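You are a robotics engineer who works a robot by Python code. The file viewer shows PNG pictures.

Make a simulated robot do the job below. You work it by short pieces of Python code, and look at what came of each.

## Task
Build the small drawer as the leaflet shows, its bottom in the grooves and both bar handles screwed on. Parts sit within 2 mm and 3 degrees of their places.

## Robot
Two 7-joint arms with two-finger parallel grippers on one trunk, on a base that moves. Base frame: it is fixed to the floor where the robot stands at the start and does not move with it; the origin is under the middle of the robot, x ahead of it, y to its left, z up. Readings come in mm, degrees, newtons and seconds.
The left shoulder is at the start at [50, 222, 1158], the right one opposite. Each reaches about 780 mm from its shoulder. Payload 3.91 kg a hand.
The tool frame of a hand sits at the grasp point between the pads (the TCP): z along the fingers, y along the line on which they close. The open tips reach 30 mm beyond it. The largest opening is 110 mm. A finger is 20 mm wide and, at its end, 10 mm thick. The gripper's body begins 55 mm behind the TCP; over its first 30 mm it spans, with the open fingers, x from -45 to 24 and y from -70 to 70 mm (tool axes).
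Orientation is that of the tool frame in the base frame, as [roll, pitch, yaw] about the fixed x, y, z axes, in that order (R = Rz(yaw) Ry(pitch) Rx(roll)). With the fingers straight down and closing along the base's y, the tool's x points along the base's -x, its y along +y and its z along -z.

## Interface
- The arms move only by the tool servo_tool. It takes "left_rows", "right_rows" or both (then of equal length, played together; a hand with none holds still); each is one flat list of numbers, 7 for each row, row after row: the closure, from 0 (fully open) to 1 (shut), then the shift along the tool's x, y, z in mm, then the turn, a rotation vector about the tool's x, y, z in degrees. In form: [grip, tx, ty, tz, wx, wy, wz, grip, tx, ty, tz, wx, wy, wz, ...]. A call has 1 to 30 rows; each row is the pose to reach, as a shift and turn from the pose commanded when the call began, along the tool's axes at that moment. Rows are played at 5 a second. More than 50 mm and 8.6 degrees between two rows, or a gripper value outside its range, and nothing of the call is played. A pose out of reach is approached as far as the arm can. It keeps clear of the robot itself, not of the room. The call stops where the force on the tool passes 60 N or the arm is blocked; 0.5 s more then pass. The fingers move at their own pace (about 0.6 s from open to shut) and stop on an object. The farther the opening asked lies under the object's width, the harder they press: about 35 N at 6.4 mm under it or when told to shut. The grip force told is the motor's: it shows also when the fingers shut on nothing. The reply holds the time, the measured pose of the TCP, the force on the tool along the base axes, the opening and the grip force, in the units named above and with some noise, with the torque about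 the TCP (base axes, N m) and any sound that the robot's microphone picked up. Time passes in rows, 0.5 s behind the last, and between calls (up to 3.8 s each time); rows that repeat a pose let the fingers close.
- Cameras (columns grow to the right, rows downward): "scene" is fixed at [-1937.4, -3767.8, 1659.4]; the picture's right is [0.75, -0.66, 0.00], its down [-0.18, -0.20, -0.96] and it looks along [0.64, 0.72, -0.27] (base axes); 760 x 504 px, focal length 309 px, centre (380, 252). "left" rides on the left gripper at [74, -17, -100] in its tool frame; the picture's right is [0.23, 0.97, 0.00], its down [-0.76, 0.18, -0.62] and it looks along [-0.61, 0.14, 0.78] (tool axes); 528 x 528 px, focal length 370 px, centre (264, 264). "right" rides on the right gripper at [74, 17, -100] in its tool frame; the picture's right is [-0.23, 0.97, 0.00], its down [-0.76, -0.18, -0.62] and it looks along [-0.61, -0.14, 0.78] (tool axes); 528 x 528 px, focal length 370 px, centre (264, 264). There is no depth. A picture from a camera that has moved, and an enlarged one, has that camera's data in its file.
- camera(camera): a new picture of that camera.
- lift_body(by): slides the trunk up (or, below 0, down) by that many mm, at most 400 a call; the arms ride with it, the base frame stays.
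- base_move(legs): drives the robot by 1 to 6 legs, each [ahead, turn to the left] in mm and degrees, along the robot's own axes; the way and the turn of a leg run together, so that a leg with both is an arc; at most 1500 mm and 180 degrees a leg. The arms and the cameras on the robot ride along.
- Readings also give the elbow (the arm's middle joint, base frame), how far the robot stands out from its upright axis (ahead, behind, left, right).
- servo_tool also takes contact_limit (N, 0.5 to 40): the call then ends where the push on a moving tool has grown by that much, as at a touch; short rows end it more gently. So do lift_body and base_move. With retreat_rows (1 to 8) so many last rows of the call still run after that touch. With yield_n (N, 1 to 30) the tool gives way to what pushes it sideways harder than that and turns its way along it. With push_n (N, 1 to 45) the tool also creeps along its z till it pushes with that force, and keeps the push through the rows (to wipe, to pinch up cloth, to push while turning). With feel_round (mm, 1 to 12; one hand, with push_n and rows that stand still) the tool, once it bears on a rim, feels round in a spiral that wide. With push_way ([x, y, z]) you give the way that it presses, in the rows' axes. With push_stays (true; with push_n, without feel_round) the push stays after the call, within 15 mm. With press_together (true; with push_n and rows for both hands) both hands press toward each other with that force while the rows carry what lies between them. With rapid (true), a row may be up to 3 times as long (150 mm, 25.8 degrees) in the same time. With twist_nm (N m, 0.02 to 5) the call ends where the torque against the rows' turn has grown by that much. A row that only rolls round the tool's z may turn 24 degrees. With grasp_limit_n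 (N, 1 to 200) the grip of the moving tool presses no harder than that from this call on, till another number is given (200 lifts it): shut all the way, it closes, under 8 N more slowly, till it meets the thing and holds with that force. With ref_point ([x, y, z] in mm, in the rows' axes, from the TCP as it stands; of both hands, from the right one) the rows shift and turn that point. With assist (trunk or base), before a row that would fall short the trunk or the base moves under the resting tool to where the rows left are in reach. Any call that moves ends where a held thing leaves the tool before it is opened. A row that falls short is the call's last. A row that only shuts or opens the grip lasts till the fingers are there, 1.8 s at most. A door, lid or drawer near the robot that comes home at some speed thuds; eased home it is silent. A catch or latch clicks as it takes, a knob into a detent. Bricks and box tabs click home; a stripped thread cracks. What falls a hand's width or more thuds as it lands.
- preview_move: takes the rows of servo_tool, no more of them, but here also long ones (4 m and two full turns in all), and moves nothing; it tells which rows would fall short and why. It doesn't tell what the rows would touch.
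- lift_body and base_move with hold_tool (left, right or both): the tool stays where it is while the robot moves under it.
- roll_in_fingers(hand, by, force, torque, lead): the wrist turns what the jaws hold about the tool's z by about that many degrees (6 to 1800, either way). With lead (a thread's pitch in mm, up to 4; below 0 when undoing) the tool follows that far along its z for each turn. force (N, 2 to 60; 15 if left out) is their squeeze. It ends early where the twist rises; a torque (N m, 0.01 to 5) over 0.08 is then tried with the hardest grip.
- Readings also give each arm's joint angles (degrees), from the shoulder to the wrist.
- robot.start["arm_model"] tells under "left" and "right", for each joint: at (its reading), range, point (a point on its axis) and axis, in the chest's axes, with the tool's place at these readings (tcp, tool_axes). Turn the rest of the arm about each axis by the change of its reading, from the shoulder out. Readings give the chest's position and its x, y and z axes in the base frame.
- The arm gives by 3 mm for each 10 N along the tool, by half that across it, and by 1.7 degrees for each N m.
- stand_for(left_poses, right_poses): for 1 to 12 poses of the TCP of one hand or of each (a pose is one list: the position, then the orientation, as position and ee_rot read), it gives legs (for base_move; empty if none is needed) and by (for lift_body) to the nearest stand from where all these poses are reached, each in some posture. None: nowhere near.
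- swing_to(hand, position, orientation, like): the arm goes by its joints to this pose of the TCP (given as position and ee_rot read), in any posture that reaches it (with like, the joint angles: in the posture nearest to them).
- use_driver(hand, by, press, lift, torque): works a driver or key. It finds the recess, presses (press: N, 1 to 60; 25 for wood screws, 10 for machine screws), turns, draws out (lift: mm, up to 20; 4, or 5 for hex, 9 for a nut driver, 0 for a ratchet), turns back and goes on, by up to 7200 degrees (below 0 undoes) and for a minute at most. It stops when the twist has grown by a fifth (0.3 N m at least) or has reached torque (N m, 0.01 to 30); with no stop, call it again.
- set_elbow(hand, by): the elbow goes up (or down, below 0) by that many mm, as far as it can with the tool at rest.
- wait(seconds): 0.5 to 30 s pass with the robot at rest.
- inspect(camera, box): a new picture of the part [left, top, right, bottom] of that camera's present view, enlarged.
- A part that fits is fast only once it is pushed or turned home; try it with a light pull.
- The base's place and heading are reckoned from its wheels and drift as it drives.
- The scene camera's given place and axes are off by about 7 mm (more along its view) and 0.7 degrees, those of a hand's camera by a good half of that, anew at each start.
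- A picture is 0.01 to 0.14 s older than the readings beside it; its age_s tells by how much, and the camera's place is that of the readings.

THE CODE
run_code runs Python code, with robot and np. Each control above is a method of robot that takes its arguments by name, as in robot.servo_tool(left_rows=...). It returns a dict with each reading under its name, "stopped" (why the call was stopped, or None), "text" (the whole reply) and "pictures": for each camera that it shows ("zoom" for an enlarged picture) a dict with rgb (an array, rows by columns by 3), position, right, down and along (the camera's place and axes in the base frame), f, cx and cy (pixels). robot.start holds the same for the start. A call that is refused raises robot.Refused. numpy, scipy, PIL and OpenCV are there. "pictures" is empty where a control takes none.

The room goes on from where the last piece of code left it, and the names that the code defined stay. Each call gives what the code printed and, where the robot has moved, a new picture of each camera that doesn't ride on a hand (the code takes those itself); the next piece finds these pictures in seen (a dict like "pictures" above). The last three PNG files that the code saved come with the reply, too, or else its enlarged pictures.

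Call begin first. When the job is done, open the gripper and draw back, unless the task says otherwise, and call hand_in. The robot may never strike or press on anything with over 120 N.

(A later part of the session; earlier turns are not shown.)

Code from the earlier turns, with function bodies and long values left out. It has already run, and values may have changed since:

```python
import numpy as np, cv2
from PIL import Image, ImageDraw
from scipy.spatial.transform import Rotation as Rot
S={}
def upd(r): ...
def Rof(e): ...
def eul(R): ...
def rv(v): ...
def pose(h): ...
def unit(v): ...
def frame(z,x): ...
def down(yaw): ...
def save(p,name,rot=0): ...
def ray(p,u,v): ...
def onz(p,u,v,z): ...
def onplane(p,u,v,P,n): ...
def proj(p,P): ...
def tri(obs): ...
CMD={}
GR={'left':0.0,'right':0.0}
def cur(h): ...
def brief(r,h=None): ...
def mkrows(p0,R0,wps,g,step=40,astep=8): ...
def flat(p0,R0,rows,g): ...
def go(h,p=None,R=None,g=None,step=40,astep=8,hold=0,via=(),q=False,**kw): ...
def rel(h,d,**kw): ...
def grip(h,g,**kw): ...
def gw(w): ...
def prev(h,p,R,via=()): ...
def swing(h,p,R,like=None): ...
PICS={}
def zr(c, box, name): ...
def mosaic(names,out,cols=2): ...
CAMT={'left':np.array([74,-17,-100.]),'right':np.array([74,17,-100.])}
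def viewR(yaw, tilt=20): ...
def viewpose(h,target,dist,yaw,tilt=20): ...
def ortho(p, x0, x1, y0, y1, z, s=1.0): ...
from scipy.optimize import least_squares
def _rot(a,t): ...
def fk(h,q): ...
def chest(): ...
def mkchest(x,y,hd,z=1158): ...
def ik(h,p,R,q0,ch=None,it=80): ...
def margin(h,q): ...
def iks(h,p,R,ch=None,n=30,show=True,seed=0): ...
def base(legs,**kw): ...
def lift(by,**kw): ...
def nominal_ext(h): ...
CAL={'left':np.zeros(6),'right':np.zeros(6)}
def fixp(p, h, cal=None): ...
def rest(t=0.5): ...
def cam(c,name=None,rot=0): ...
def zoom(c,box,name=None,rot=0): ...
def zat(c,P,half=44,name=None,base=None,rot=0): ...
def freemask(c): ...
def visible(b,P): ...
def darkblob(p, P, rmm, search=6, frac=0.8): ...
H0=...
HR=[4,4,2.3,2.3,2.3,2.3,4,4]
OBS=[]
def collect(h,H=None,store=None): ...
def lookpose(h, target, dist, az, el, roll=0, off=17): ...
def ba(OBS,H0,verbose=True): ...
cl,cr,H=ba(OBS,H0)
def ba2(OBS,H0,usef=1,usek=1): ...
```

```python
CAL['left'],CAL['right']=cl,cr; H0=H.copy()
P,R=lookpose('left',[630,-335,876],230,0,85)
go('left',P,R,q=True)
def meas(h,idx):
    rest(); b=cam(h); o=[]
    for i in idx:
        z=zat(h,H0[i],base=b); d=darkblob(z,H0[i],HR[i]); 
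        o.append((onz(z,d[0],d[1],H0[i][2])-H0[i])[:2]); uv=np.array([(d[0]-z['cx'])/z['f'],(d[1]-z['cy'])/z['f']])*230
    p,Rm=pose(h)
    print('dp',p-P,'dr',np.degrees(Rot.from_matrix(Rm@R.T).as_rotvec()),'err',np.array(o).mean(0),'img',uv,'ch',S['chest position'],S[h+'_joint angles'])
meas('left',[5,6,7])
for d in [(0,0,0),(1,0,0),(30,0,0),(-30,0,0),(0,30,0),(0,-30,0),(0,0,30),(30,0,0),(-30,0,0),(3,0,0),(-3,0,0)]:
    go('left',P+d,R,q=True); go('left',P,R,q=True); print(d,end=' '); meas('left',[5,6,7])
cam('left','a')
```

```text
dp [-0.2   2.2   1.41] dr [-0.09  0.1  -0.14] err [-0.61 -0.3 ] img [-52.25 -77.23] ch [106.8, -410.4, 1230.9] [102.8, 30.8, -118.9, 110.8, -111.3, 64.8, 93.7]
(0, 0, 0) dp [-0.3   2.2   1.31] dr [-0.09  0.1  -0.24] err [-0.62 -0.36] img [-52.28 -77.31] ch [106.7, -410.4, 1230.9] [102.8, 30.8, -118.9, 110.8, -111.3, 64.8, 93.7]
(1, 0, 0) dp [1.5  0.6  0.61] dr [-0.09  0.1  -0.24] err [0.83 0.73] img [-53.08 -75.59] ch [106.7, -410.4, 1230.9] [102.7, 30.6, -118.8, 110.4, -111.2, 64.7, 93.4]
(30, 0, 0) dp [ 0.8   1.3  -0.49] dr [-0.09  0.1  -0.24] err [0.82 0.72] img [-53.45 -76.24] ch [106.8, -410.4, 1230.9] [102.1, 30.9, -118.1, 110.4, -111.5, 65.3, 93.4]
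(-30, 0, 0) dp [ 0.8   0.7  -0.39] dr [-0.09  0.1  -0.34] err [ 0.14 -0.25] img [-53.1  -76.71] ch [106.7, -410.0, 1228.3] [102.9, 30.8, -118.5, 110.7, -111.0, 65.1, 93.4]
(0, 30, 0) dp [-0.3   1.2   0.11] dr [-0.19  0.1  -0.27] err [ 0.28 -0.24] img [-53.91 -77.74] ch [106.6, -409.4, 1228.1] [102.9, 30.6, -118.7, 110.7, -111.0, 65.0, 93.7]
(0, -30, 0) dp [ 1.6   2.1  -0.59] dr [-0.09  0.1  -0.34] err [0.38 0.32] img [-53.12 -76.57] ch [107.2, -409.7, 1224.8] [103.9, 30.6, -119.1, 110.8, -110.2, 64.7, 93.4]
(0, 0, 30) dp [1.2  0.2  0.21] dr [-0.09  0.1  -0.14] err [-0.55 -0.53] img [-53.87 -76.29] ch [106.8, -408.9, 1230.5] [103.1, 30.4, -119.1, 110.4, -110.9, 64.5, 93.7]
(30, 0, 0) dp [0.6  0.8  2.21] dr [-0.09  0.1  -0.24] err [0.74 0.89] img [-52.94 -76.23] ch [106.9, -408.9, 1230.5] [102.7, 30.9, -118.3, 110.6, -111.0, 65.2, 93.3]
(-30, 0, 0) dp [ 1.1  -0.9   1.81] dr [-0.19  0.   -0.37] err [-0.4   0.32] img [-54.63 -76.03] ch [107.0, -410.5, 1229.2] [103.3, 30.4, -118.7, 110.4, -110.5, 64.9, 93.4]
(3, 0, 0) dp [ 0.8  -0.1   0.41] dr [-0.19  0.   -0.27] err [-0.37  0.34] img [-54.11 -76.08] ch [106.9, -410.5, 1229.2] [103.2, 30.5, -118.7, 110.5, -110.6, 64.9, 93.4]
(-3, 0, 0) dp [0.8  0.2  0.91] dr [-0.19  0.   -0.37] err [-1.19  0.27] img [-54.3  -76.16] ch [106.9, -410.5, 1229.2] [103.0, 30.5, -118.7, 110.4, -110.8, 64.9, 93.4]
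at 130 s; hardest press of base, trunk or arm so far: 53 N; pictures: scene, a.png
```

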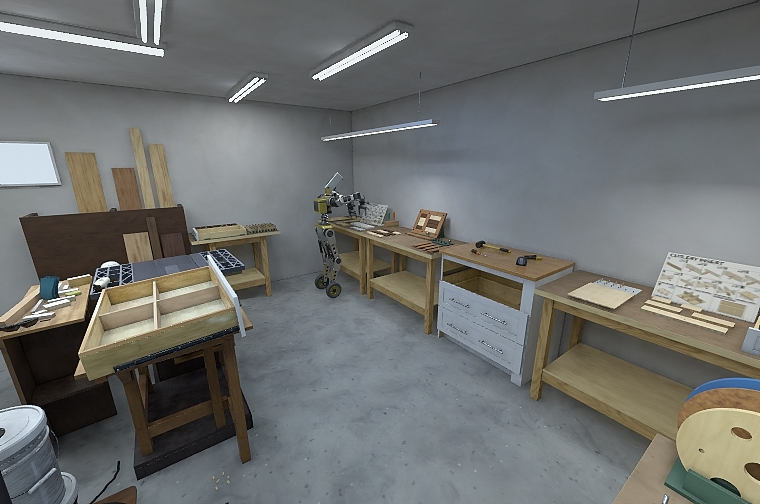

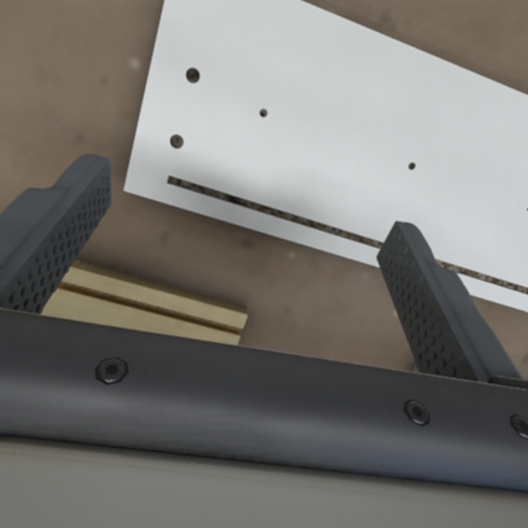

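```python
rng=np.random.default_rng(1)
for tgt,dist,az,el,roll in [([620,-420,876],300,0,80,0),([620,-360,876],250,-60,85,0),([620,-370,876],270,-100,80,0),([620,-370,876],270,-130,80,0),([620,-370,876],270,50,85,0),([620,-360,876],280,0,50,0),([620,-400,876],280,-70,50,0),([620,-400,876],300,-80,40,0),([620,-350,876],270,40,55,-30),([620,-380,876],280,-20,60,-60),([620,-380,876],280,0,60,50),([620,-340,876],220,0,85,0)]:
    P,R=lookpose('left',tgt,dist,az,el,roll)
    go('left',P,R,q=True); collect('left')
go('left',[500,-150,1080],down(0),q=True)
for tgt,dist,az,el,roll in [([610,-560,876],300,0,80,0),([600,-620,876],250,60,85,0),([600,-620,876],270,100,80,0),([600,-620,876],270,130,80,0),([600,-620,876],270,-50,85,0),([600,-630,876],280,0,50,0),([610,-590,876],280,70,50,0),([610,-590,876],300,80,40,0),([600,-640,876],270,-40,55,30),([610,-610,876],280,20,60,60),([610,-610,876],280,0,60,-50),([600,-640,876],220,0,85,0)]:
    P,R=lookpose('right',tgt,dist,az,el,roll)
    go('right',P,R,q=True); collect('right')
def ba3(OBS,H0,usef=0):
    n=len(H0); keys=[];vi=[]
    for o in OBS:
        k=(o[0],tuple(o[2]['raw'][0]))
        if k not in keys: keys.append(k)
        vi.append(keys.index(k))
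    vi=np.array(vi);m=len(keys)
    O=np.array([o[2]['raw'][0] for o in OBS]);RC=np.array([fixp(o[2],o[0],np.zeros(6))['right'].tolist()+fixp(o[2],o[0],np.zeros(6))['down'].tolist()+fixp(o[2],o[0],np.zeros(6))['along'].tolist() for o in OBS]).reshape(-1,3,3)
    hi=np.array([o[0]=='right' for o in OBS]).astype(int);ii=np.array([o[1] for o in OBS])
    a0=np.array([[(o[3]-o[2]['cx'])/o[2]['f'],(o[4]-o[2]['cy'])/o[2]['f']] for o in OBS])
    def res(x):
        cal=x[:12].reshape(2,6);f=x[12:14];H=x[14:14+3*n].reshape(n,3);N=x[14+3*n:].reshape(m,6)
        D=H[ii]-O-N[vi,:3]; D=np.einsum('nij,nj->ni',RC,D); D=D-np.cross(np.radians(N[vi,3:]),D)-cal[hi,:3]
        Rr=np.array([rv(c[3:]).T for c in cal]); D=np.einsum('nij,nj->ni',Rr[hi],D)
        e=(D[:,:2]/D[:,2:]*(1+usef*f[hi,None])-a0)*D[:,2:]
        return np.r_[e.ravel()/0.06,(cal[:,:3]/3).ravel(),(cal[:,3:]/.4).ravel(),f/.02,(N[:,:3]/.55).ravel(),(N[:,3:]/.06).ravel()]
    s=least_squares(res,np.r_[np.zeros(14),H0.ravel(),np.zeros(6*m)],loss='soft_l1',f_scale=2.5)
    r=res(s.x);N=s.x[14+3*n:].reshape(m,6)
    print('views',m,'pix rms',r[:2*len(OBS)].std()*.06,'noise',N.std(0));print(s.x[:6],s.x[6:12],s.x[12:14]*100);print(s.x[14:14+3*n].reshape(n,3))
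    print('sd',np.sqrt(np.diag(np.linalg.inv(s.jac.T@s.jac)))[:17])
    return s.x[:6],s.x[6:12],s.x[14:14+3*n].reshape(n,3)
_=ba3(OBS,H0,1)
cl,cr,H=ba3(OBS,H0,0)
```

```text
left 61 [(1, np.float64(7.7)), (2, np.float64(4.7)), (3, np.float64(4.8)), (4, np.float64(5.0)), (5, np.float64(5.1)), (6, np.float64(8.6)), (7, np.float64(8.5))]
left 64 [(5, np.float64(5.1)), (6, np.float64(8.3)), (7, np.float64(8.1))]
left 67 [(5, np.float64(4.9)), (6, np.float64(8.1)), (7, np.float64(8.0))]
left 70 [(5, np.float64(5.0)), (6, np.float64(8.1)), (7, np.float64(8.1))]
left 74 [(4, np.float64(4.7)), (5, np.float64(4.8)), (6, np.float64(8.0)), (7, np.float64(8.1))]
left 78 [(4, np.float64(4.8)), (5, np.float64(4.8)), (6, np.float64(8.0)), (7, np.float64(8.2))]
left 82 [(4, np.float64(4.2)), (5, np.float64(4.5)), (6, np.float64(7.8)), (7, np.float64(7.8))]
left 87 [(3, np.float64(3.6)), (4, np.float64(3.8)), (5, np.float64(4.2)), (6, np.float64(7.3)), (7, np.float64(7.3))]
left 91 [(4, np.float64(4.5)), (5, np.float64(4.5)), (6, np.float64(7.4)), (7, np.float64(7.6))]
left 96 [(2, np.float64(3.8)), (3, np.float64(4.0)), (4, np.float64(4.4)), (5, np.float64(4.7)), (7, np.float64(8.4))]
left 100 [(4, np.float64(4.8)), (5, np.float64(4.5)), (6, np.float64(7.5)), (7, np.float64(7.5))]
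left 104 [(4, np.float64(4.9)), (5, np.float64(5.0)), (6, np.float64(8.6)), (7, np.float64(8.4))]
right 110 [(0, np.float64(8.5)), (1, np.float64(8.4)), (2, np.float64(5.1)), (3, np.float64(5.0)), (4, np.float64(4.8)), (5, np.float64(4.7))]
right 113 [(0, np.float64(8.2)), (1, np.float64(8.1)), (2, np.float64(5.0))]
right 116 [(0, np.float64(8.1)), (1, np.float64(8.0)), (2, np.float64(4.9))]
right 120 [(0, np.float64(8.1)), (1, np.float64(8.1)), (2, np.float64(5.0)), (3, np.float64(5.2))]
right 123 [(0, np.float64(8.1)), (1, np.float64(8.2)), (2, np.float64(4.8))]
right 126 [(0, np.float64(8.0)), (1, np.float64(8.2)), (2, np.float64(4.8))]
right 130 [(0, np.float64(7.7)), (1, np.float64(7.7)), (2, np.float64(4.5)), (3, np.float64(4.2))]
right 135 [(0, np.float64(7.2)), (1, np.float64(7.2)), (2, np.float64(4.2)), (3, np.float64(3.8)), (4, np.float64(3.5))]
right 139 [(0, np.float64(7.5)), (1, np.float64(7.7)), (2, np.float64(4.5)), (3, np.float64(4.5))]
right 145 [(0, np.float64(8.3)), (1, np.float64(8.4)), (2, np.float64(4.7)), (3, np.float64(4.3)), (4, np.float64(4.0)), (5, np.float64(3.7))]
right 149 [(0, np.float64(7.6)), (1, np.float64(7.7)), (2, np.float64(4.6)), (3, np.float64(4.8))]
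right 153 [(0, np.float64(8.5)), (1, np.float64(8.3)), (2, np.float64(5.0)), (3, np.float64(4.9))]
views 39 pix rms 0.0126914525647286 noise [0.44 0.55 0.51 0.02 0.03 0.04]
[ 3.37 -1.65  1.45 -0.18 -0.09 -0.2 ] [ 0.68  1.44 -5.45  0.25 -0.05  0.31] [-0.09 -0.1 ]
[[ 609.49 -673.89  876.59]
 [ 573.49 -670.25  876.63]
 [ 607.77 -630.77  876.67]
 [ 617.45 -534.79  876.81]
 [ 626.33 -446.88  876.92]
 [ 635.99 -351.07  877.06]
 [ 646.27 -309.25  877.1 ]
 [ 610.34 -305.62  877.06]]
sd [0.25 0.29 0.69 0.05 0.04 0.05 0.25 0.3  0.68 0.05 0.04 0.05 0.   0.   0.18 0.19 0.38]
views 39 pix rms 0.012673295008275966 noise [0.44 0.55 0.52 0.02 0.03 0.04]
[ 3.35 -1.65  1.21 -0.18 -0.09 -0.2 ] [ 0.7   1.45 -5.69  0.25 -0.06  0.31] [-0. -0.]
[[ 609.5  -673.87  876.62]
 [ 573.49 -670.23  876.66]
 [ 607.77 -630.76  876.7 ]
 [ 617.45 -534.79  876.85]
 [ 626.33 -446.89  876.96]
 [ 635.99 -351.08  877.09]
 [ 646.27 -309.26  877.11]
 [ 610.34 -305.63  877.08]]
sd [0.25 0.29 0.44 0.05 0.04 0.05 0.25 0.29 0.44 0.05 0.04 0.05 0.02 0.02 0.18 0.19 0.38]
at 195 s; hardest press of base, trunk or arm so far: 53 N; pictures: scene, 498_zoom.png, 499_zoom.png, 500_zoom.png
```

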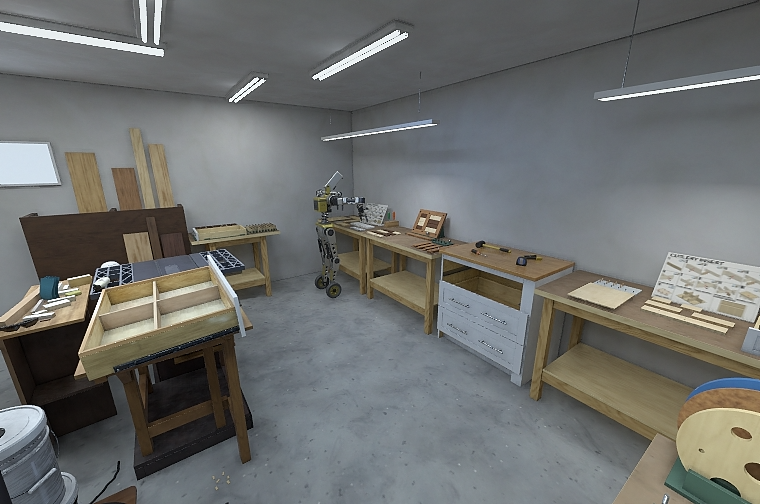

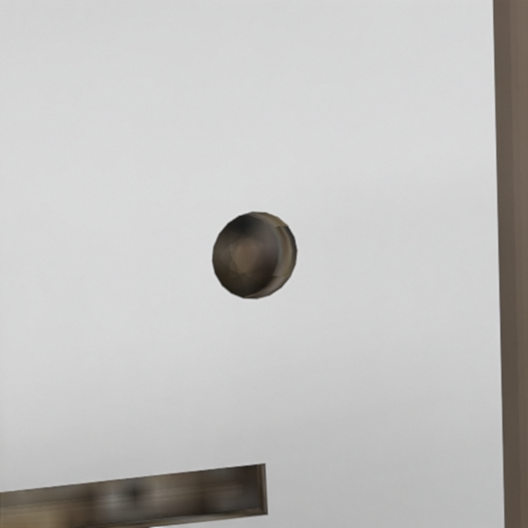

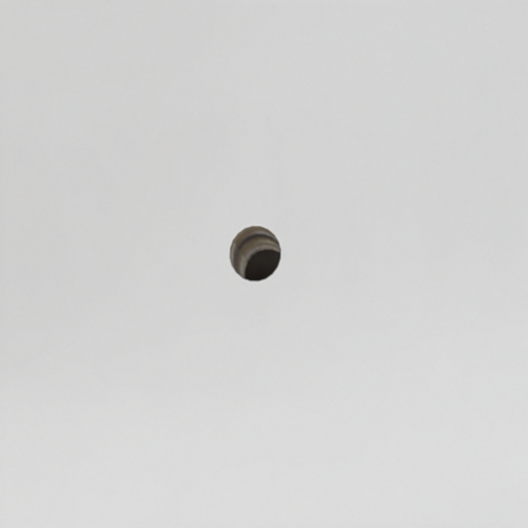

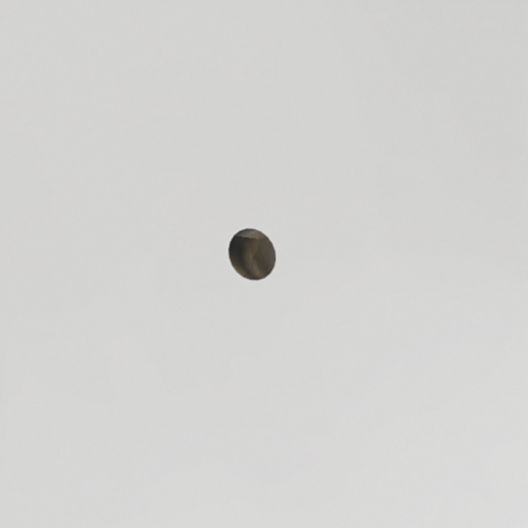

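```python
import inspect as _i
def ba4(OBS,H0):
    n=len(H0); keys=[];vi=[]
    for o in OBS:
        k=(o[0],tuple(o[2]['raw'][0]))
        if k not in keys: keys.append(k)
        vi.append(keys.index(k))
    vi=np.array(vi);m=len(keys)
    O=np.array([o[2]['raw'][0] for o in OBS]);Q=[fixp(o[2],o[0],np.zeros(6)) for o in OBS];RC=np.array([[q['right'],q['down'],q['along']] for q in Q])
    hi=np.array([o[0]=='right' for o in OBS]).astype(int);ii=np.array([o[1] for o in OBS])
    a0=np.array([[(o[3]-o[2]['cx'])/o[2]['f'],(o[4]-o[2]['cy'])/o[2]['f']] for o in OBS])
    def res(x):
        cal=x[:12].reshape(2,6);H=x[12:12+3*n].reshape(n,3);N=x[12+3*n:].reshape(m,6)
        D=H[ii]-O-N[vi,:3]; D=np.einsum('nij,nj->ni',RC,D); D=D-np.cross(np.radians(N[vi,3:]),D)-cal[hi,:3]
        Rr=np.array([rv(c[3:]).T for c in cal]); D=np.einsum('nij,nj->ni',Rr[hi],D)
        e=(D[:,:2]/D[:,2:]-a0)*D[:,2:]
        return np.r_[e.ravel()/0.025,(cal[:,:3]/3).ravel(),(cal[:,3:]/.4).ravel(),(N[:,:3]/.5).ravel(),(N[:,3:]/.05).ravel(),(np.linalg.norm(H[2]-H[3])-96)/.02,(np.linalg.norm(H[4]-H[5])-96)/.02,(H[:,2]-H[:,2].mean())/.05]
    s=least_squares(res,np.r_[np.zeros(12),H0.ravel(),np.zeros(6*m)])
    r=res(s.x);N=s.x[12+3*n:].reshape(m,6)
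    print('pix rms',r[:2*len(OBS)].std()*.025,'noise',N.std(0));print(s.x[:6],s.x[6:12]);print(s.x[12:12+3*n].reshape(n,3))
    return s.x[:6],s.x[6:12],s.x[12:12+3*n].reshape(n,3)
cl,cr,H=ba4(OBS,H0)
CAL['left'],CAL['right']=cl,cr;H0=H.copy()
ev=unit(H[6]+H[7]-H[0]-H[1]);ev[2]=0;eu=np.array([ev[1],-ev[0],0]);FC=H[2:6].mean(0)
print('ang',np.degrees(np.arctan2(eu[1],eu[0])),FC,(H-FC)@np.array([eu,ev]).T)
P,R=lookpose('right',[455,-610,876],300,-5,88,0,14)
go('right',P,R,q=True);rest();cam('right','tr1')
P,R=lookpose('right',[455,-610,876],280,-5,40,0,12);print(P)
go('right',P,R,q=True);rest();cam('right','tr2')
```

```text
pix rms 0.006775610245474037 noise [0.49 0.69 0.56 0.02 0.03 0.05]
[ 3.49 -1.84  2.19 -0.17 -0.08 -0.24] [ 0.58  0.84 -4.65  0.21 -0.04  0.28]
[[ 609.57 -673.18  876.74]
 [ 573.74 -669.59  876.78]
 [ 607.83 -630.28  876.78]
 [ 617.42 -534.74  876.79]
 [ 626.22 -447.15  876.78]
 [ 635.8  -351.62  876.8 ]
 [ 646.03 -309.9   876.79]
 [ 610.2  -306.3   876.77]]
ang -5.7315865725229695 [ 621.82 -490.95  876.79] [[   6.01 -182.55]
 [ -30.   -182.55]
 [  -0.   -140.03]
 [  -0.    -44.01]
 [   0.     44.02]
 [  -0.    140.03]
 [   6.01  182.56]
 [ -30.    182.56]]
[ 296.16 -579.04  943.7 ]
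at 198 s; hardest press of base, trunk or arm so far: 53 N; pictures: scene, tr1.png, tr2.png
```

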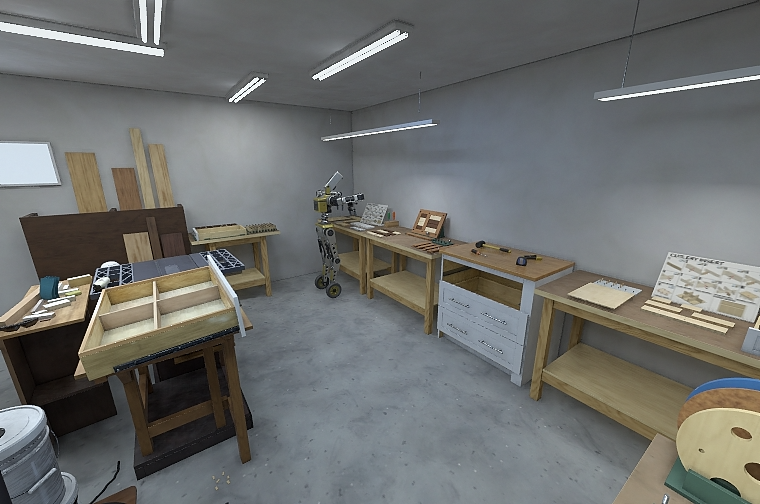

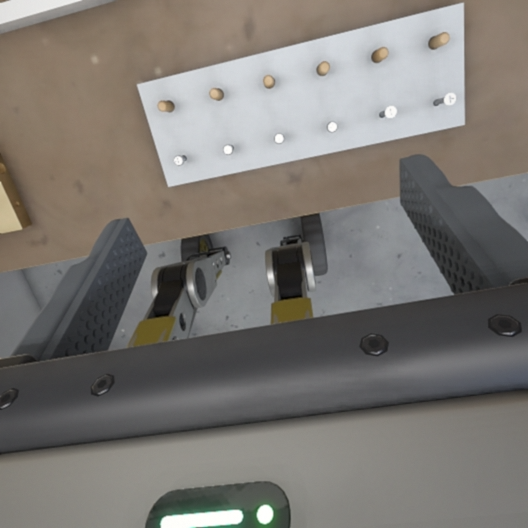

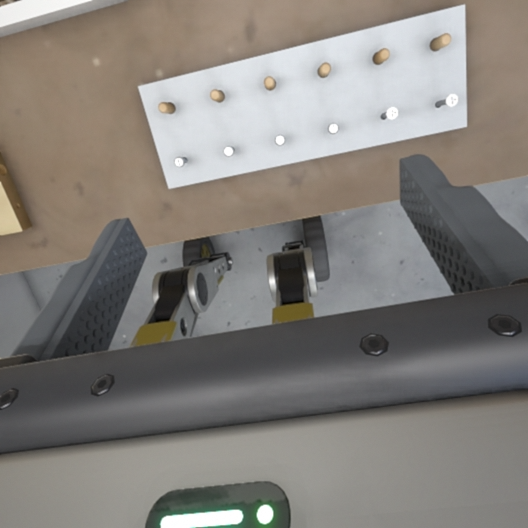

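```python
lib = r'''
def go(h,p=None,R=None,g=None,step=40,astep=8,hold=0,via=(),q=False,**kw):
    p0,R0=cur(h)
    if p is None: p=p0
    if R is None: R=R0
    if g is not None: GR[h]=g
    rows=mkrows(p0,R0,list(via)+[(np.array(p,float),R)],GR[h],step,astep)
    rows+= [rows[-1]]*hold
    short=False
    while rows:
        part,rows=rows[:30],rows[30:]
        r=upd(robot.servo_tool(**{h+'_rows':flat(p0,R0,part,GR[h])},**kw))
        short='out of reach' in r['text']
        if r['stopped'] or short or 'push_n' in kw or 'yield_n' in kw:
            CMD.pop(h,None); break
        p0,R0=part[-1]; CMD[h]=(p0.copy(),R0.copy())
    odd=any(k in r['text'] for k in ('leant','sound','heard','slid','left the'))
    if not q or r['stopped'] or short or odd: brief(r,h)
    r['short']=short
    if short and STRICT[0]: raise RuntimeError('short')
    return r
STRICT=[True]
def brief(r,h=None):
    hs=[h] if h else ['left','right']
    for h in hs:
        print(h[0].upper(),r[h+'_position'],r[h+'_ee_rot'],'F',r[h+'_force'],'T',r[h+'_torque'],'w',r[h+'_gripper_width'],'g',r[h+'_grasp_force'])
    extra=[l for l in r['text'].split('\n') if not any(l.startswith(k) for k in ('t:','left_','right_','trunk travel','robot x','stands out','chest ','stops so far','hardest press','left joints allow','right joints allow'))]
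    if r.get('stopped') or extra: print('   >>',' / '.join(extra) or r.get('stopped'))
'''
open('lib4.py','w').write(lib); exec(lib)
zoom('right',[140,70,310,240],'z1');zoom('right',[305,10,475,180],'z2')
P,R=lookpose('right',[450,-610,876],300,80,35,0,10);print(P)
go('right',P,R);rest();cam('right','tr2')
```

```text
[ 400.89 -790.6   938.74]
R [400.2, -591.5, 1056.3] [179.8, -17.2, -4.9] F [0.8, -0.3, 0.2] T [-0.02, -0.03, -0.02] w 110.0 g 0.1
   >> right hand out of reach, approached as far as the arm can: row 1 (row 1: joint 4 at its end (1 is at the shoulder); short by 17.0 mm and 7.0 degrees)
Traceback (most recent call last):
  File "code27", line 34, in <module>
    go('right',P,R);rest();cam('right','tr2')
    ~~^^^^^^^^^^^^^
RuntimeError: short
at 198 s; hardest press of base, trunk or arm so far: 53 N; pictures: scene, z1.png, z2.png
```

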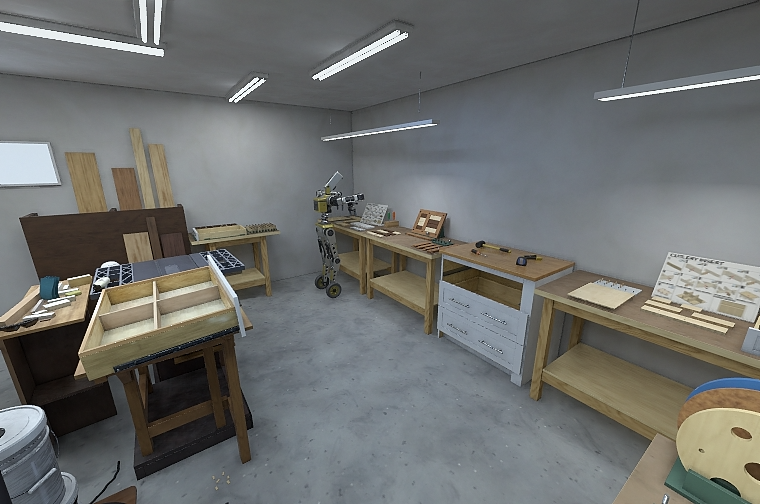

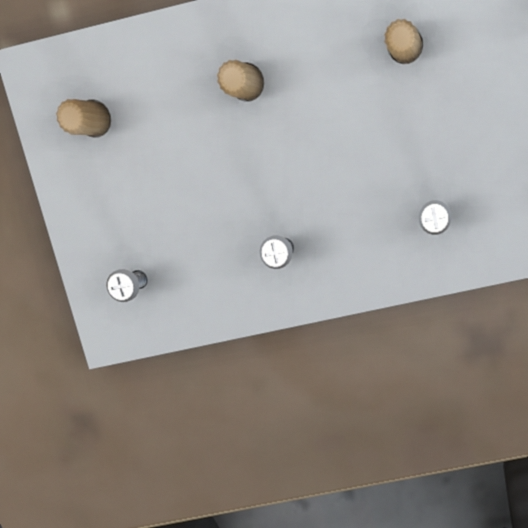

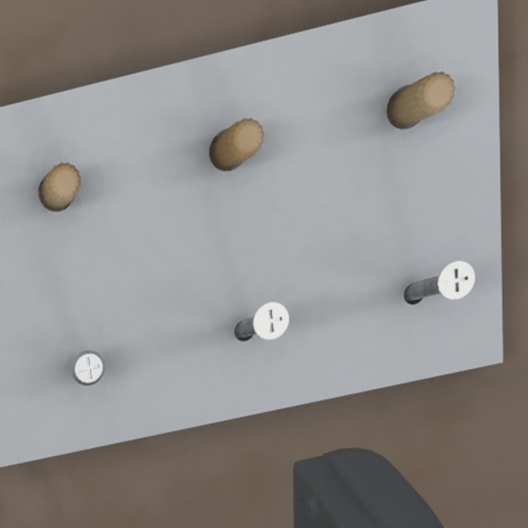

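```python
PICS['tr1b']=PICS['tr2']; ZT1=PICS['z1'];ZT2=PICS['z2']
go('right',[470,-700,1020],down(10),q=True)
P,R=lookpose('right',[450,-610,876],300,100,35,0,10);print(P)
go('right',P,R);rest();cam('right','tr2'); print(S['right_joint angles'])
```

```text
[ 465.62 -796.51  938.74]
R [470.4, -720.3, 1003.2] [-170.3, -12.6, 26.8] F [-0.1, 0.5, -0.3] T [-0.01, -0.01, -0.01] w 110.0 g 0.0
   >> right hand out of reach, approached as far as the arm can: row 4 (row 4: joint 7 at its end (1 is at the shoulder); short by 9.0 mm and 7.0 degrees)
Traceback (most recent call last):
  File "code28", line 5, in <module>
    go('right',P,R);rest();cam('right','tr2'); print(S['right_joint angles'])
    ~~^^^^^^^^^^^^^
RuntimeError: short
at 201 s; hardest press of base, trunk or arm so far: 53 N; pictures: scene
```

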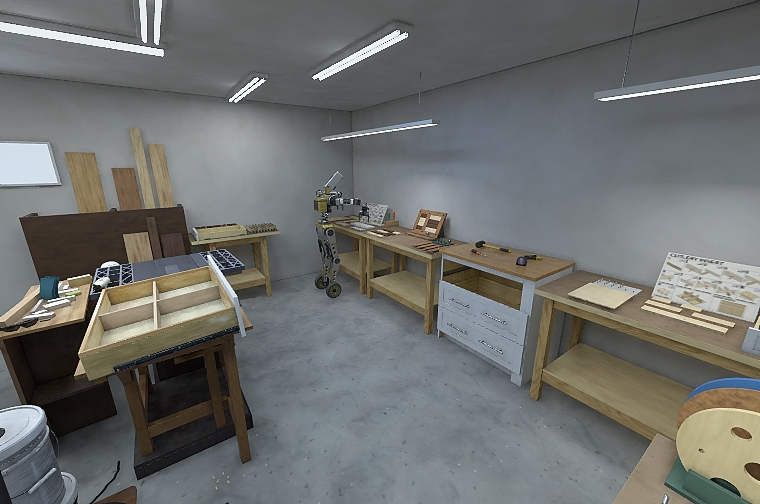

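```python
print(S['right_joint angles'],S['right_elbow'],S['left_joint angles'],S['chest position'])
iks('right',*pose('right'),show=10);
```

```text
[96.5, 70.4, -108.8, 115.0, 94.5, -63.6, -172.9] [213.2, -923.9, 1246.3] [115.0, 73.4, -112.1, 121.1, 96.9, -88.2, -127.2] [107.3, -410.4, 1240.9]
   m29 [ 100.   70. -113.  115.  -84.   62.    7.] [ 215. -923. 1255.]
   m29 [ 86.  71. -96. 115. -88.  68.   7.] [ 210. -924. 1231.]
   m29 [ 42.  65. -43. 115. -98.  85.   6.] [ 201. -911. 1147.]
   m24 [ 108.   68. -123.  115.  -82.   59.    7.] [ 219. -920. 1270.]
   m16 [-50. 123.  27. 115. -70.  44.   2.] [ 240. -897. 1337.]
   m15 [-51. 122.  30. 115. -71.  46.   3.] [ 237. -900. 1331.]
   m5 [  23.   42.  -10.  115. -116.  110.   -1.] [ 210. -844. 1041.]
   m4 [  23.   41.  -10.  115. -116.  111.   -1.] [ 211. -842. 1040.]
   m3 [  22.   40.   -9.  115. -117.  112.   -2.] [ 212. -838. 1036.]
   m2 [ 126.  -19.  145.  115. -101.  -55.   69.] [ 379. -579. 1394.]
at 201 s; hardest press of base, trunk or arm so far: 53 N; pictures: none, as the robot has not moved
```

```python
lib=r'''
NOM={'left':np.array([105,55,-105,105,-80,80,35.]),'right':np.array([105,55,-105,105,-80,80,35.])}
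def bestq(h,p,R,ch=None,n=24,show=False):
    out=[o for o in iks(h,p,R,ch,n=n,show=False)]
    q,ok,el=ik(h,p,R,NOM[h],ch)
    if ok: out.append((margin(h,q),q,el))
    out=[o for o in out if o[1][1]<95 and o[1][5]>0 and o[1][4]<20]
    out.sort(key=lambda o:-o[0])
    if show:
        for m,q,el in out[:3]: print('   m%.0f'%m,q.round(0),el.round(0))
    return out[0][1] if out else None
def swingn(h,p,R):
    q=bestq(h,p,R); return swing(h,p,R,like=q)
'''
open('lib5.py','w').write(lib); exec(lib)
go('right',[480,-700,1090],down(0),q=True)
swingn('right',[480,-700,1090],down(0))
swingn('left',[500,-150,1090],down(0))
```

```text
R [480.5, -701.4, 1090.6] [-179.9, -0.2, 0.0] F [0.4, 0.8, -0.4] T [0.0, -0.01, 0.02] w 110.0 g 0.1
  q [108.0, 57.7, -103.7, 112.5, -80.6, 87.7, 46.5]
L [499.1, -151.0, 1090.1] [179.9, -0.1, 0.1] F [-0.5, 0.1, 0.2] T [0.02, -0.02, 0.02] w 110.0 g 0.0
  q [113.2, 73.5, -107.1, 121.2, -81.7, 91.1, 53.8]
at 213 s; hardest press of base, trunk or arm so far: 53 N; pictures: scene
```

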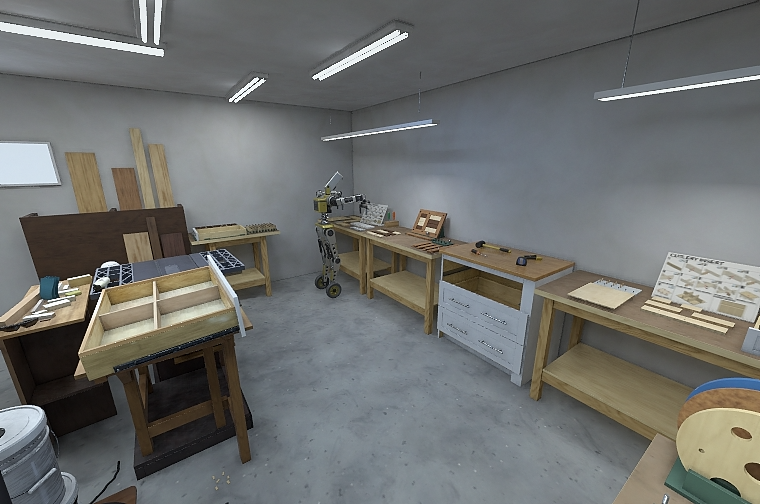

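```python
P,R=lookpose('right',[450,-610,876],300,100,38,0,12);print(P)
go('right',P,R);rest();cam('right','tr2'); print(S['right_joint angles'])
zoom('right',[160,20,400,260],'tr2z')
go('left',[520,-330,1000],down(-90),g=gw(12),hold=3)
P,R=lookpose('right',[520,-330,1050],400,90,8,0,12);print(P)
go('right',P,R);rest();cam('right','fg'); print(S['right_joint angles'])
```

```text
[ 464.33 -789.2   950.35]
R [462.9, -787.8, 951.4] [-179.9, -64.2, 100.1] F [-0.3, 0.2, 0.3] T [-0.02, 0.01, -0.02] w 110.0 g 0.0
[67.8, 60.9, -98.2, 60.5, -26.8, 91.5, -123.7]
L [520.7, -328.2, 1001.2] [179.7, 0.2, -89.8] F [-0.1, 0.3, 0.6] T [-0.03, 0.0, 0.02] w 12.0 g 0.0
[ 503.   -621.19 1038.83]
R [502.3, -619.6, 1038.2] [-1.5, -86.1, -88.5] F [-0.5, -0.6, -0.5] T [0.03, 0.04, 0.0] w 110.0 g 0.0
[61.9, 57.2, -90.4, 84.0, 0.3, 71.1, -118.2]
at 222 s; hardest press of base, trunk or arm so far: 53 N; pictures: scene, tr2.png, tr2z.png, fg.png
```

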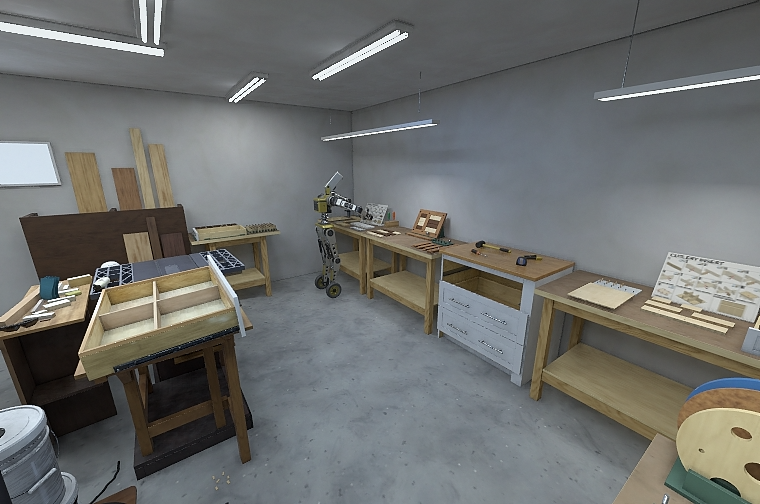

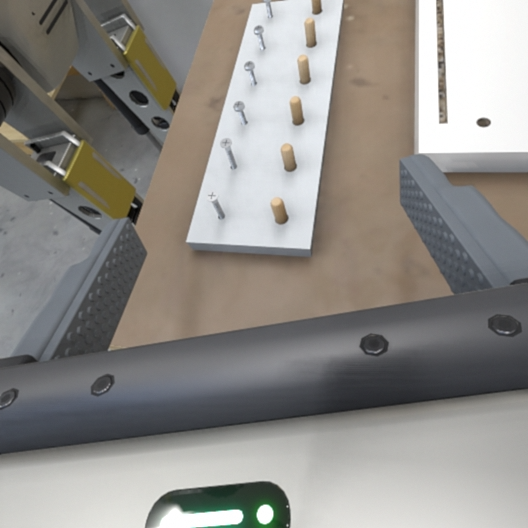

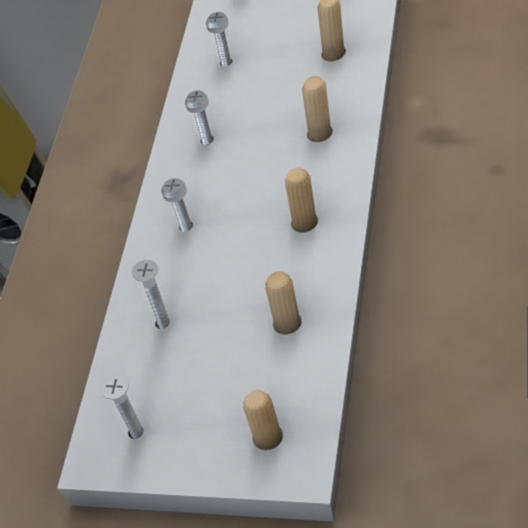

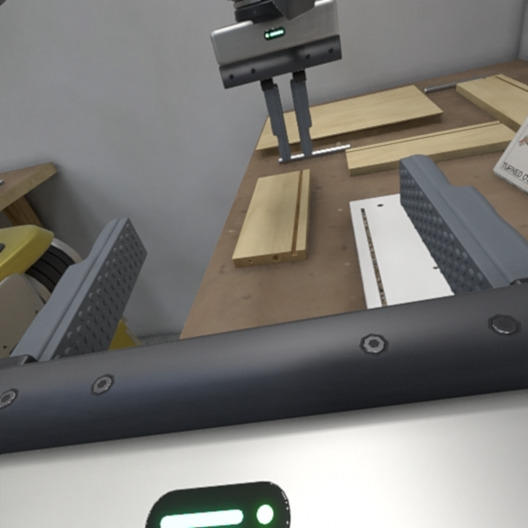

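```python
lib=r'''
def rect(p,O,ex,ey,xr,yr,s=4,grid=10,name=None,lab=2):
    # picture of the plane O+x*ex+y*ey; x to the right, y downward
    O,ex,ey=[np.array(a,float) for a in (O,ex,ey)]
    W=int((xr[1]-xr[0])*s);Hh=int((yr[1]-yr[0])*s)
    X=xr[0]+(np.arange(W)+.5)/s;Y=yr[0]+(np.arange(Hh)+.5)/s
    G=O+X[None,:,None]*ex+Y[:,None,None]*ey
    uv=proj(p,G).astype(np.float32)-0.5
    a=cv2.remap(np.asarray(p['rgb']).astype(np.uint8),uv[...,0],uv[...,1],cv2.INTER_CUBIC)
    if not name: return a
    im=Image.fromarray(a);d=ImageDraw.Draw(im,'RGBA')
    if grid:
        for k in range(int(np.ceil(xr[0]/grid)),int(xr[1]//grid)+1):
            x=(k*grid-xr[0])*s;d.line([(x,0),(x,Hh)],fill=(255,0,0,150) if k==0 else (0,255,255,80))
            if k%lab==0: d.text((x+2,1),'%g'%(k*grid),fill=(255,255,0,255))
        for k in range(int(np.ceil(yr[0]/grid)),int(yr[1]//grid)+1):
            y=(k*grid-yr[0])*s;d.line([(0,y),(W,y)],fill=(255,0,0,150) if k==0 else (0,255,255,80))
            if k%lab==0: d.text((1,y+1),'%g'%(k*grid),fill=(255,255,0,255))
    im.save(name+'.png'); return a
'''
open('lib6.py','w').write(lib); exec(lib)
z=zoom('right',[190,0,365,175]); p,R=pose('left')
rect(z,p+R[:,0]*10,R[:,1],R[:,2],(-90,90),(-130,40),5,10,'r1')
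zoom('right',[225,205,315,295],'z2')
go('left',[520,-330,1000],down(0),q=True); rest()
z=zoom('right',[170,0,370,200]); p,R=pose('left')
rect(z,p,R[:,0],R[:,2],(-90,120),(-150,40),4,10,'r2')
```

```text
at 225 s; hardest press of base, trunk or arm so far: 53 N; pictures: scene, r1.png, z2.png, r2.png
```

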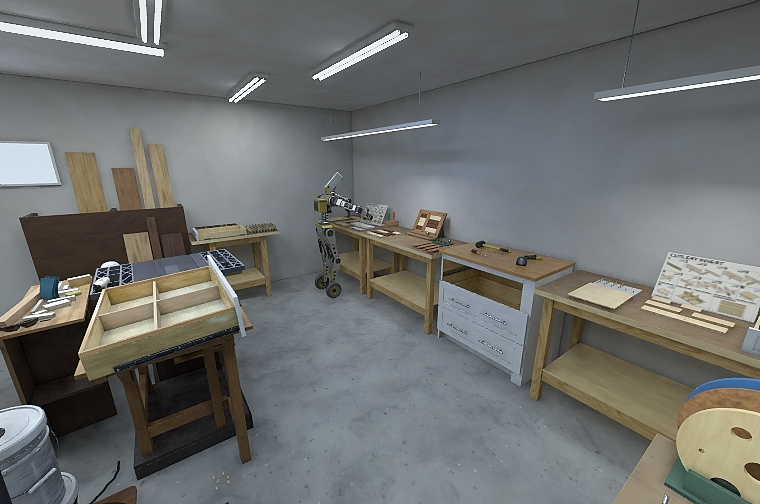

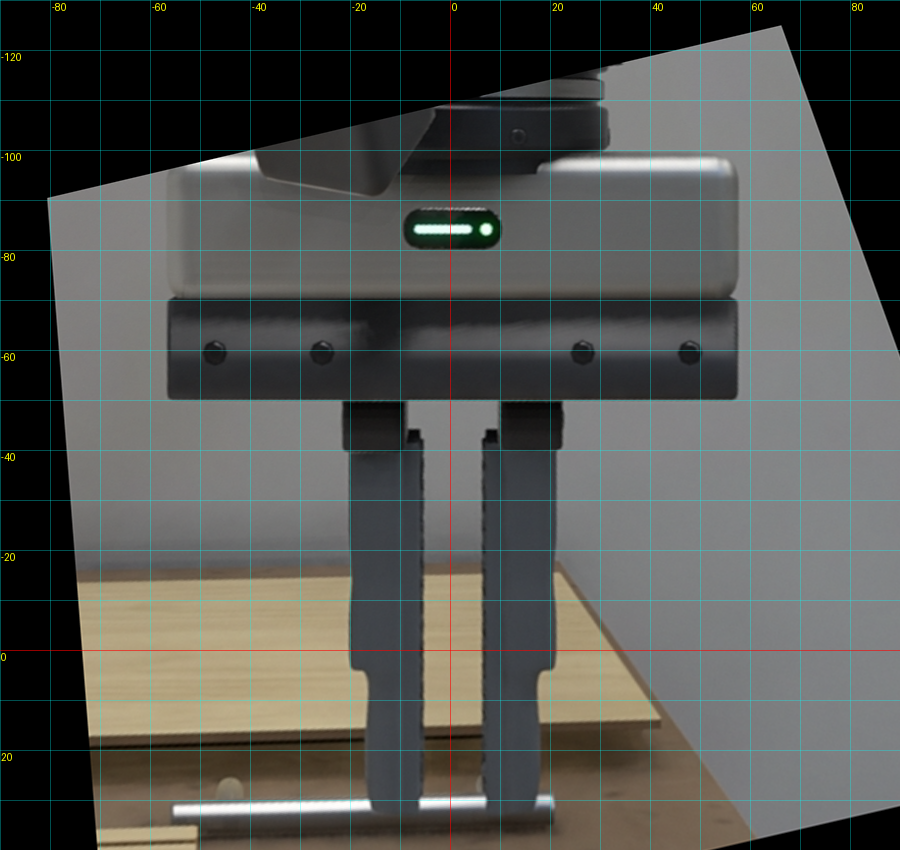

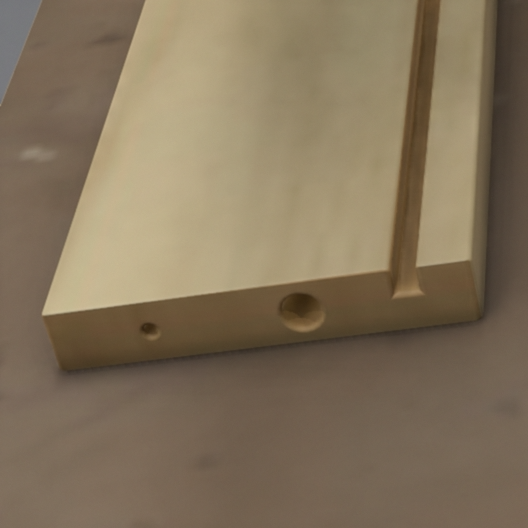

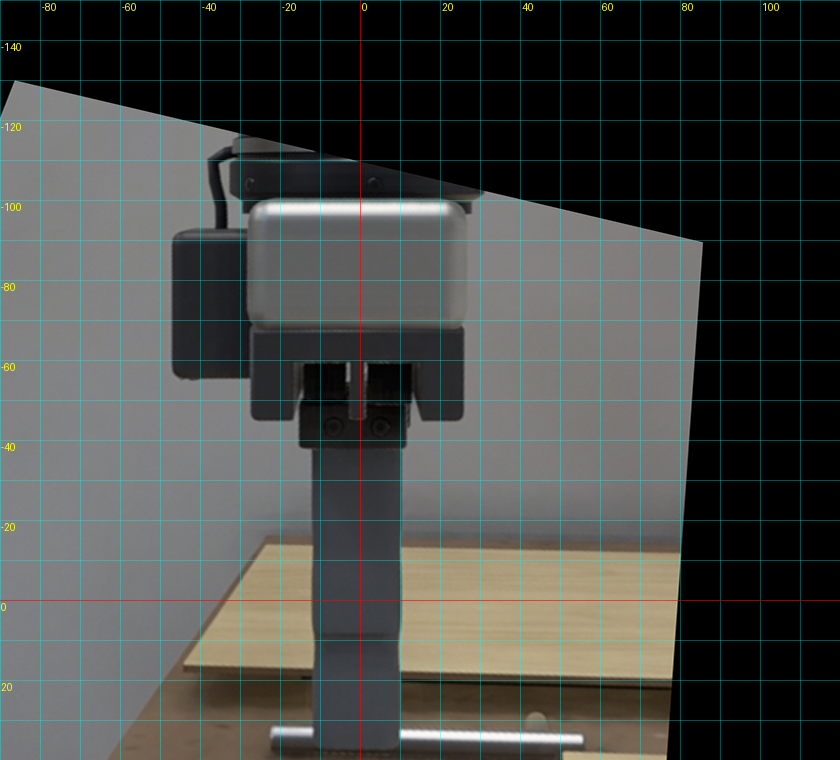

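```python
go('right',[480,-720,1080],down(30),q=True)
P,R=lookpose('right',[870,-780,950],360,-10,35,0,14);print(P)
go('right',P,R,q=True);rest();cam('right','d1'); print(S['right_joint angles'])
P,R=lookpose('left',[600,-200,876],450,-5,88,0,18);print(P)
go('left',P,R,g=0,q=True);rest();cam('left','s1'); print(S['left_joint angles'],S['left_elbow'])
```

```text
[ 648.36 -723.66 1051.57]
R [632.3, -722.2, 1055.9] [174.9, -61.8, -1.7] F [1.0, -0.1, 0.5] T [0.0, 0.02, -0.05] w 110.0 g 0.0
   >> right hand out of reach, approached as far as the arm can: row 10 (row 10: joint 5 at its end (1 is at the shoulder); short by 17.0 mm and 8.0 degrees)
Traceback (most recent call last):
  File "code33", line 4, in <module>
    go('right',P,R,q=True);rest();cam('right','d1'); print(S['right_joint angles'])
    ~~^^^^^^^^^^^^^^^^^^^^
RuntimeError: short
at 232 s; hardest press of base, trunk or arm so far: 53 N; pictures: scene
```

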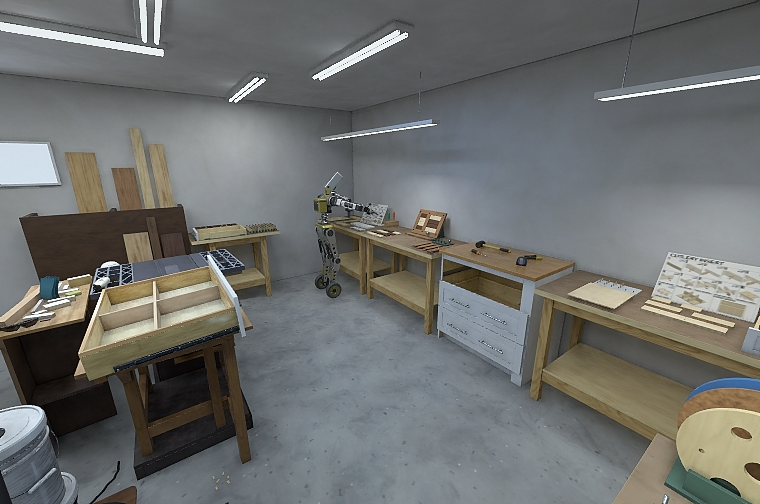

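```python
rest();cam('right','d1'); print(S['right_joint angles'])
P,R=lookpose('left',[600,-200,876],430,-5,90,0,16);print(P)
go('left',P,R,g=0,q=True);rest();cam('left','s1'); print(S['left_joint angles'],S['left_elbow'])
```

```text
[68.9, 58.9, -82.3, 113.5, -163.6, 56.9, 74.2]
[ 555.11 -213.14 1189.48]
[119.6, 60.2, -98.0, 114.7, -82.7, 91.3, 56.2] [357.1, 34.1, 1317.8]
at 234 s; hardest press of base, trunk or arm so far: 53 N; pictures: scene, d1.png, s1.png
```

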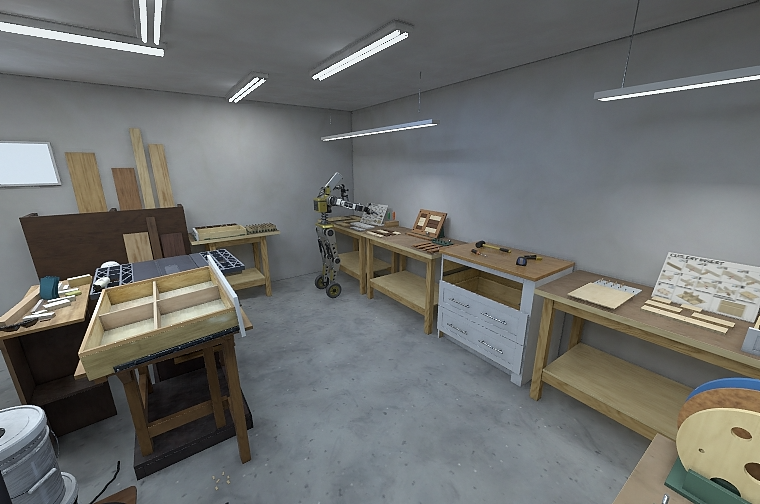

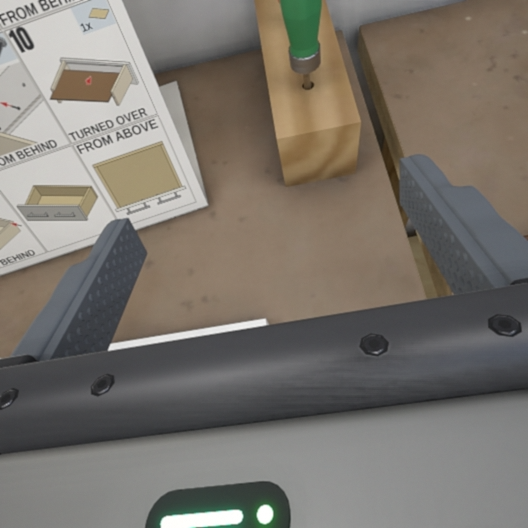

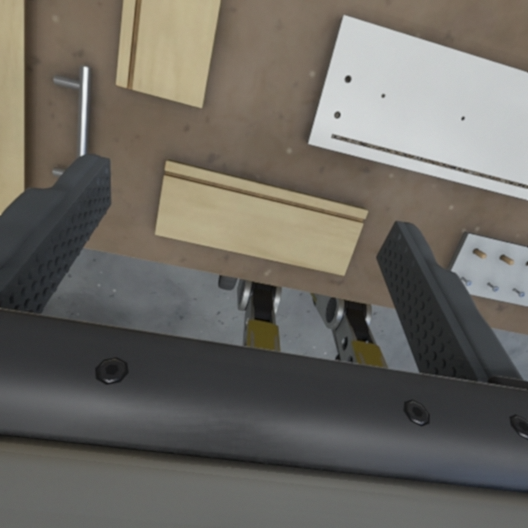

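```python
Z=np.array([0,0,1.])
z=zoom('left',[145,110,380,345]); PICS['sA']=z
fg=PICS['fg']; s1=PICS['s1']
print(tri([(fg,232,259),(s1,345,276)]),tri([(fg,305,250),(s1,367,210)]))
rect(z,[FC[0],FC[1],873.8],-ev,-eu,(-400,-100),(90,200),4,10,'r1')
z=zoom('left',[290,0,460,170]); 
rect(z,FC,-ev,-eu,(-230,-120),(-80,80),6,5,'r2')
P,R=lookpose('right',[870,-780,980],400,10,25,0,14);print(P)
STRICT[0]=False
go('right',[560,-800,1060],frame([0.92,0.1,-0.35],[0,0,1]));rest();cam('right','d2'); print(S['right_joint angles'])
STRICT[0]=True
```

```text
(array([ 420.1 , -359.05,  872.57]), [0.25, 0.25]) (array([ 508.98, -366.97,  870.38]), [0.37, 0.37])
[ 592.8  -811.62 1057.33]
R [559.1, -799.0, 1059.8] [180.0, -69.1, 6.6] F [-0.7, 0.7, 0.2] T [0.02, -0.01, 0.01] w 110.0 g 0.1
[9.2, 79.9, -26.3, 119.1, -164.9, 22.7, 63.1]
at 236 s; hardest press of base, trunk or arm so far: 53 N; pictures: scene, r1.png, r2.png, d2.png
```

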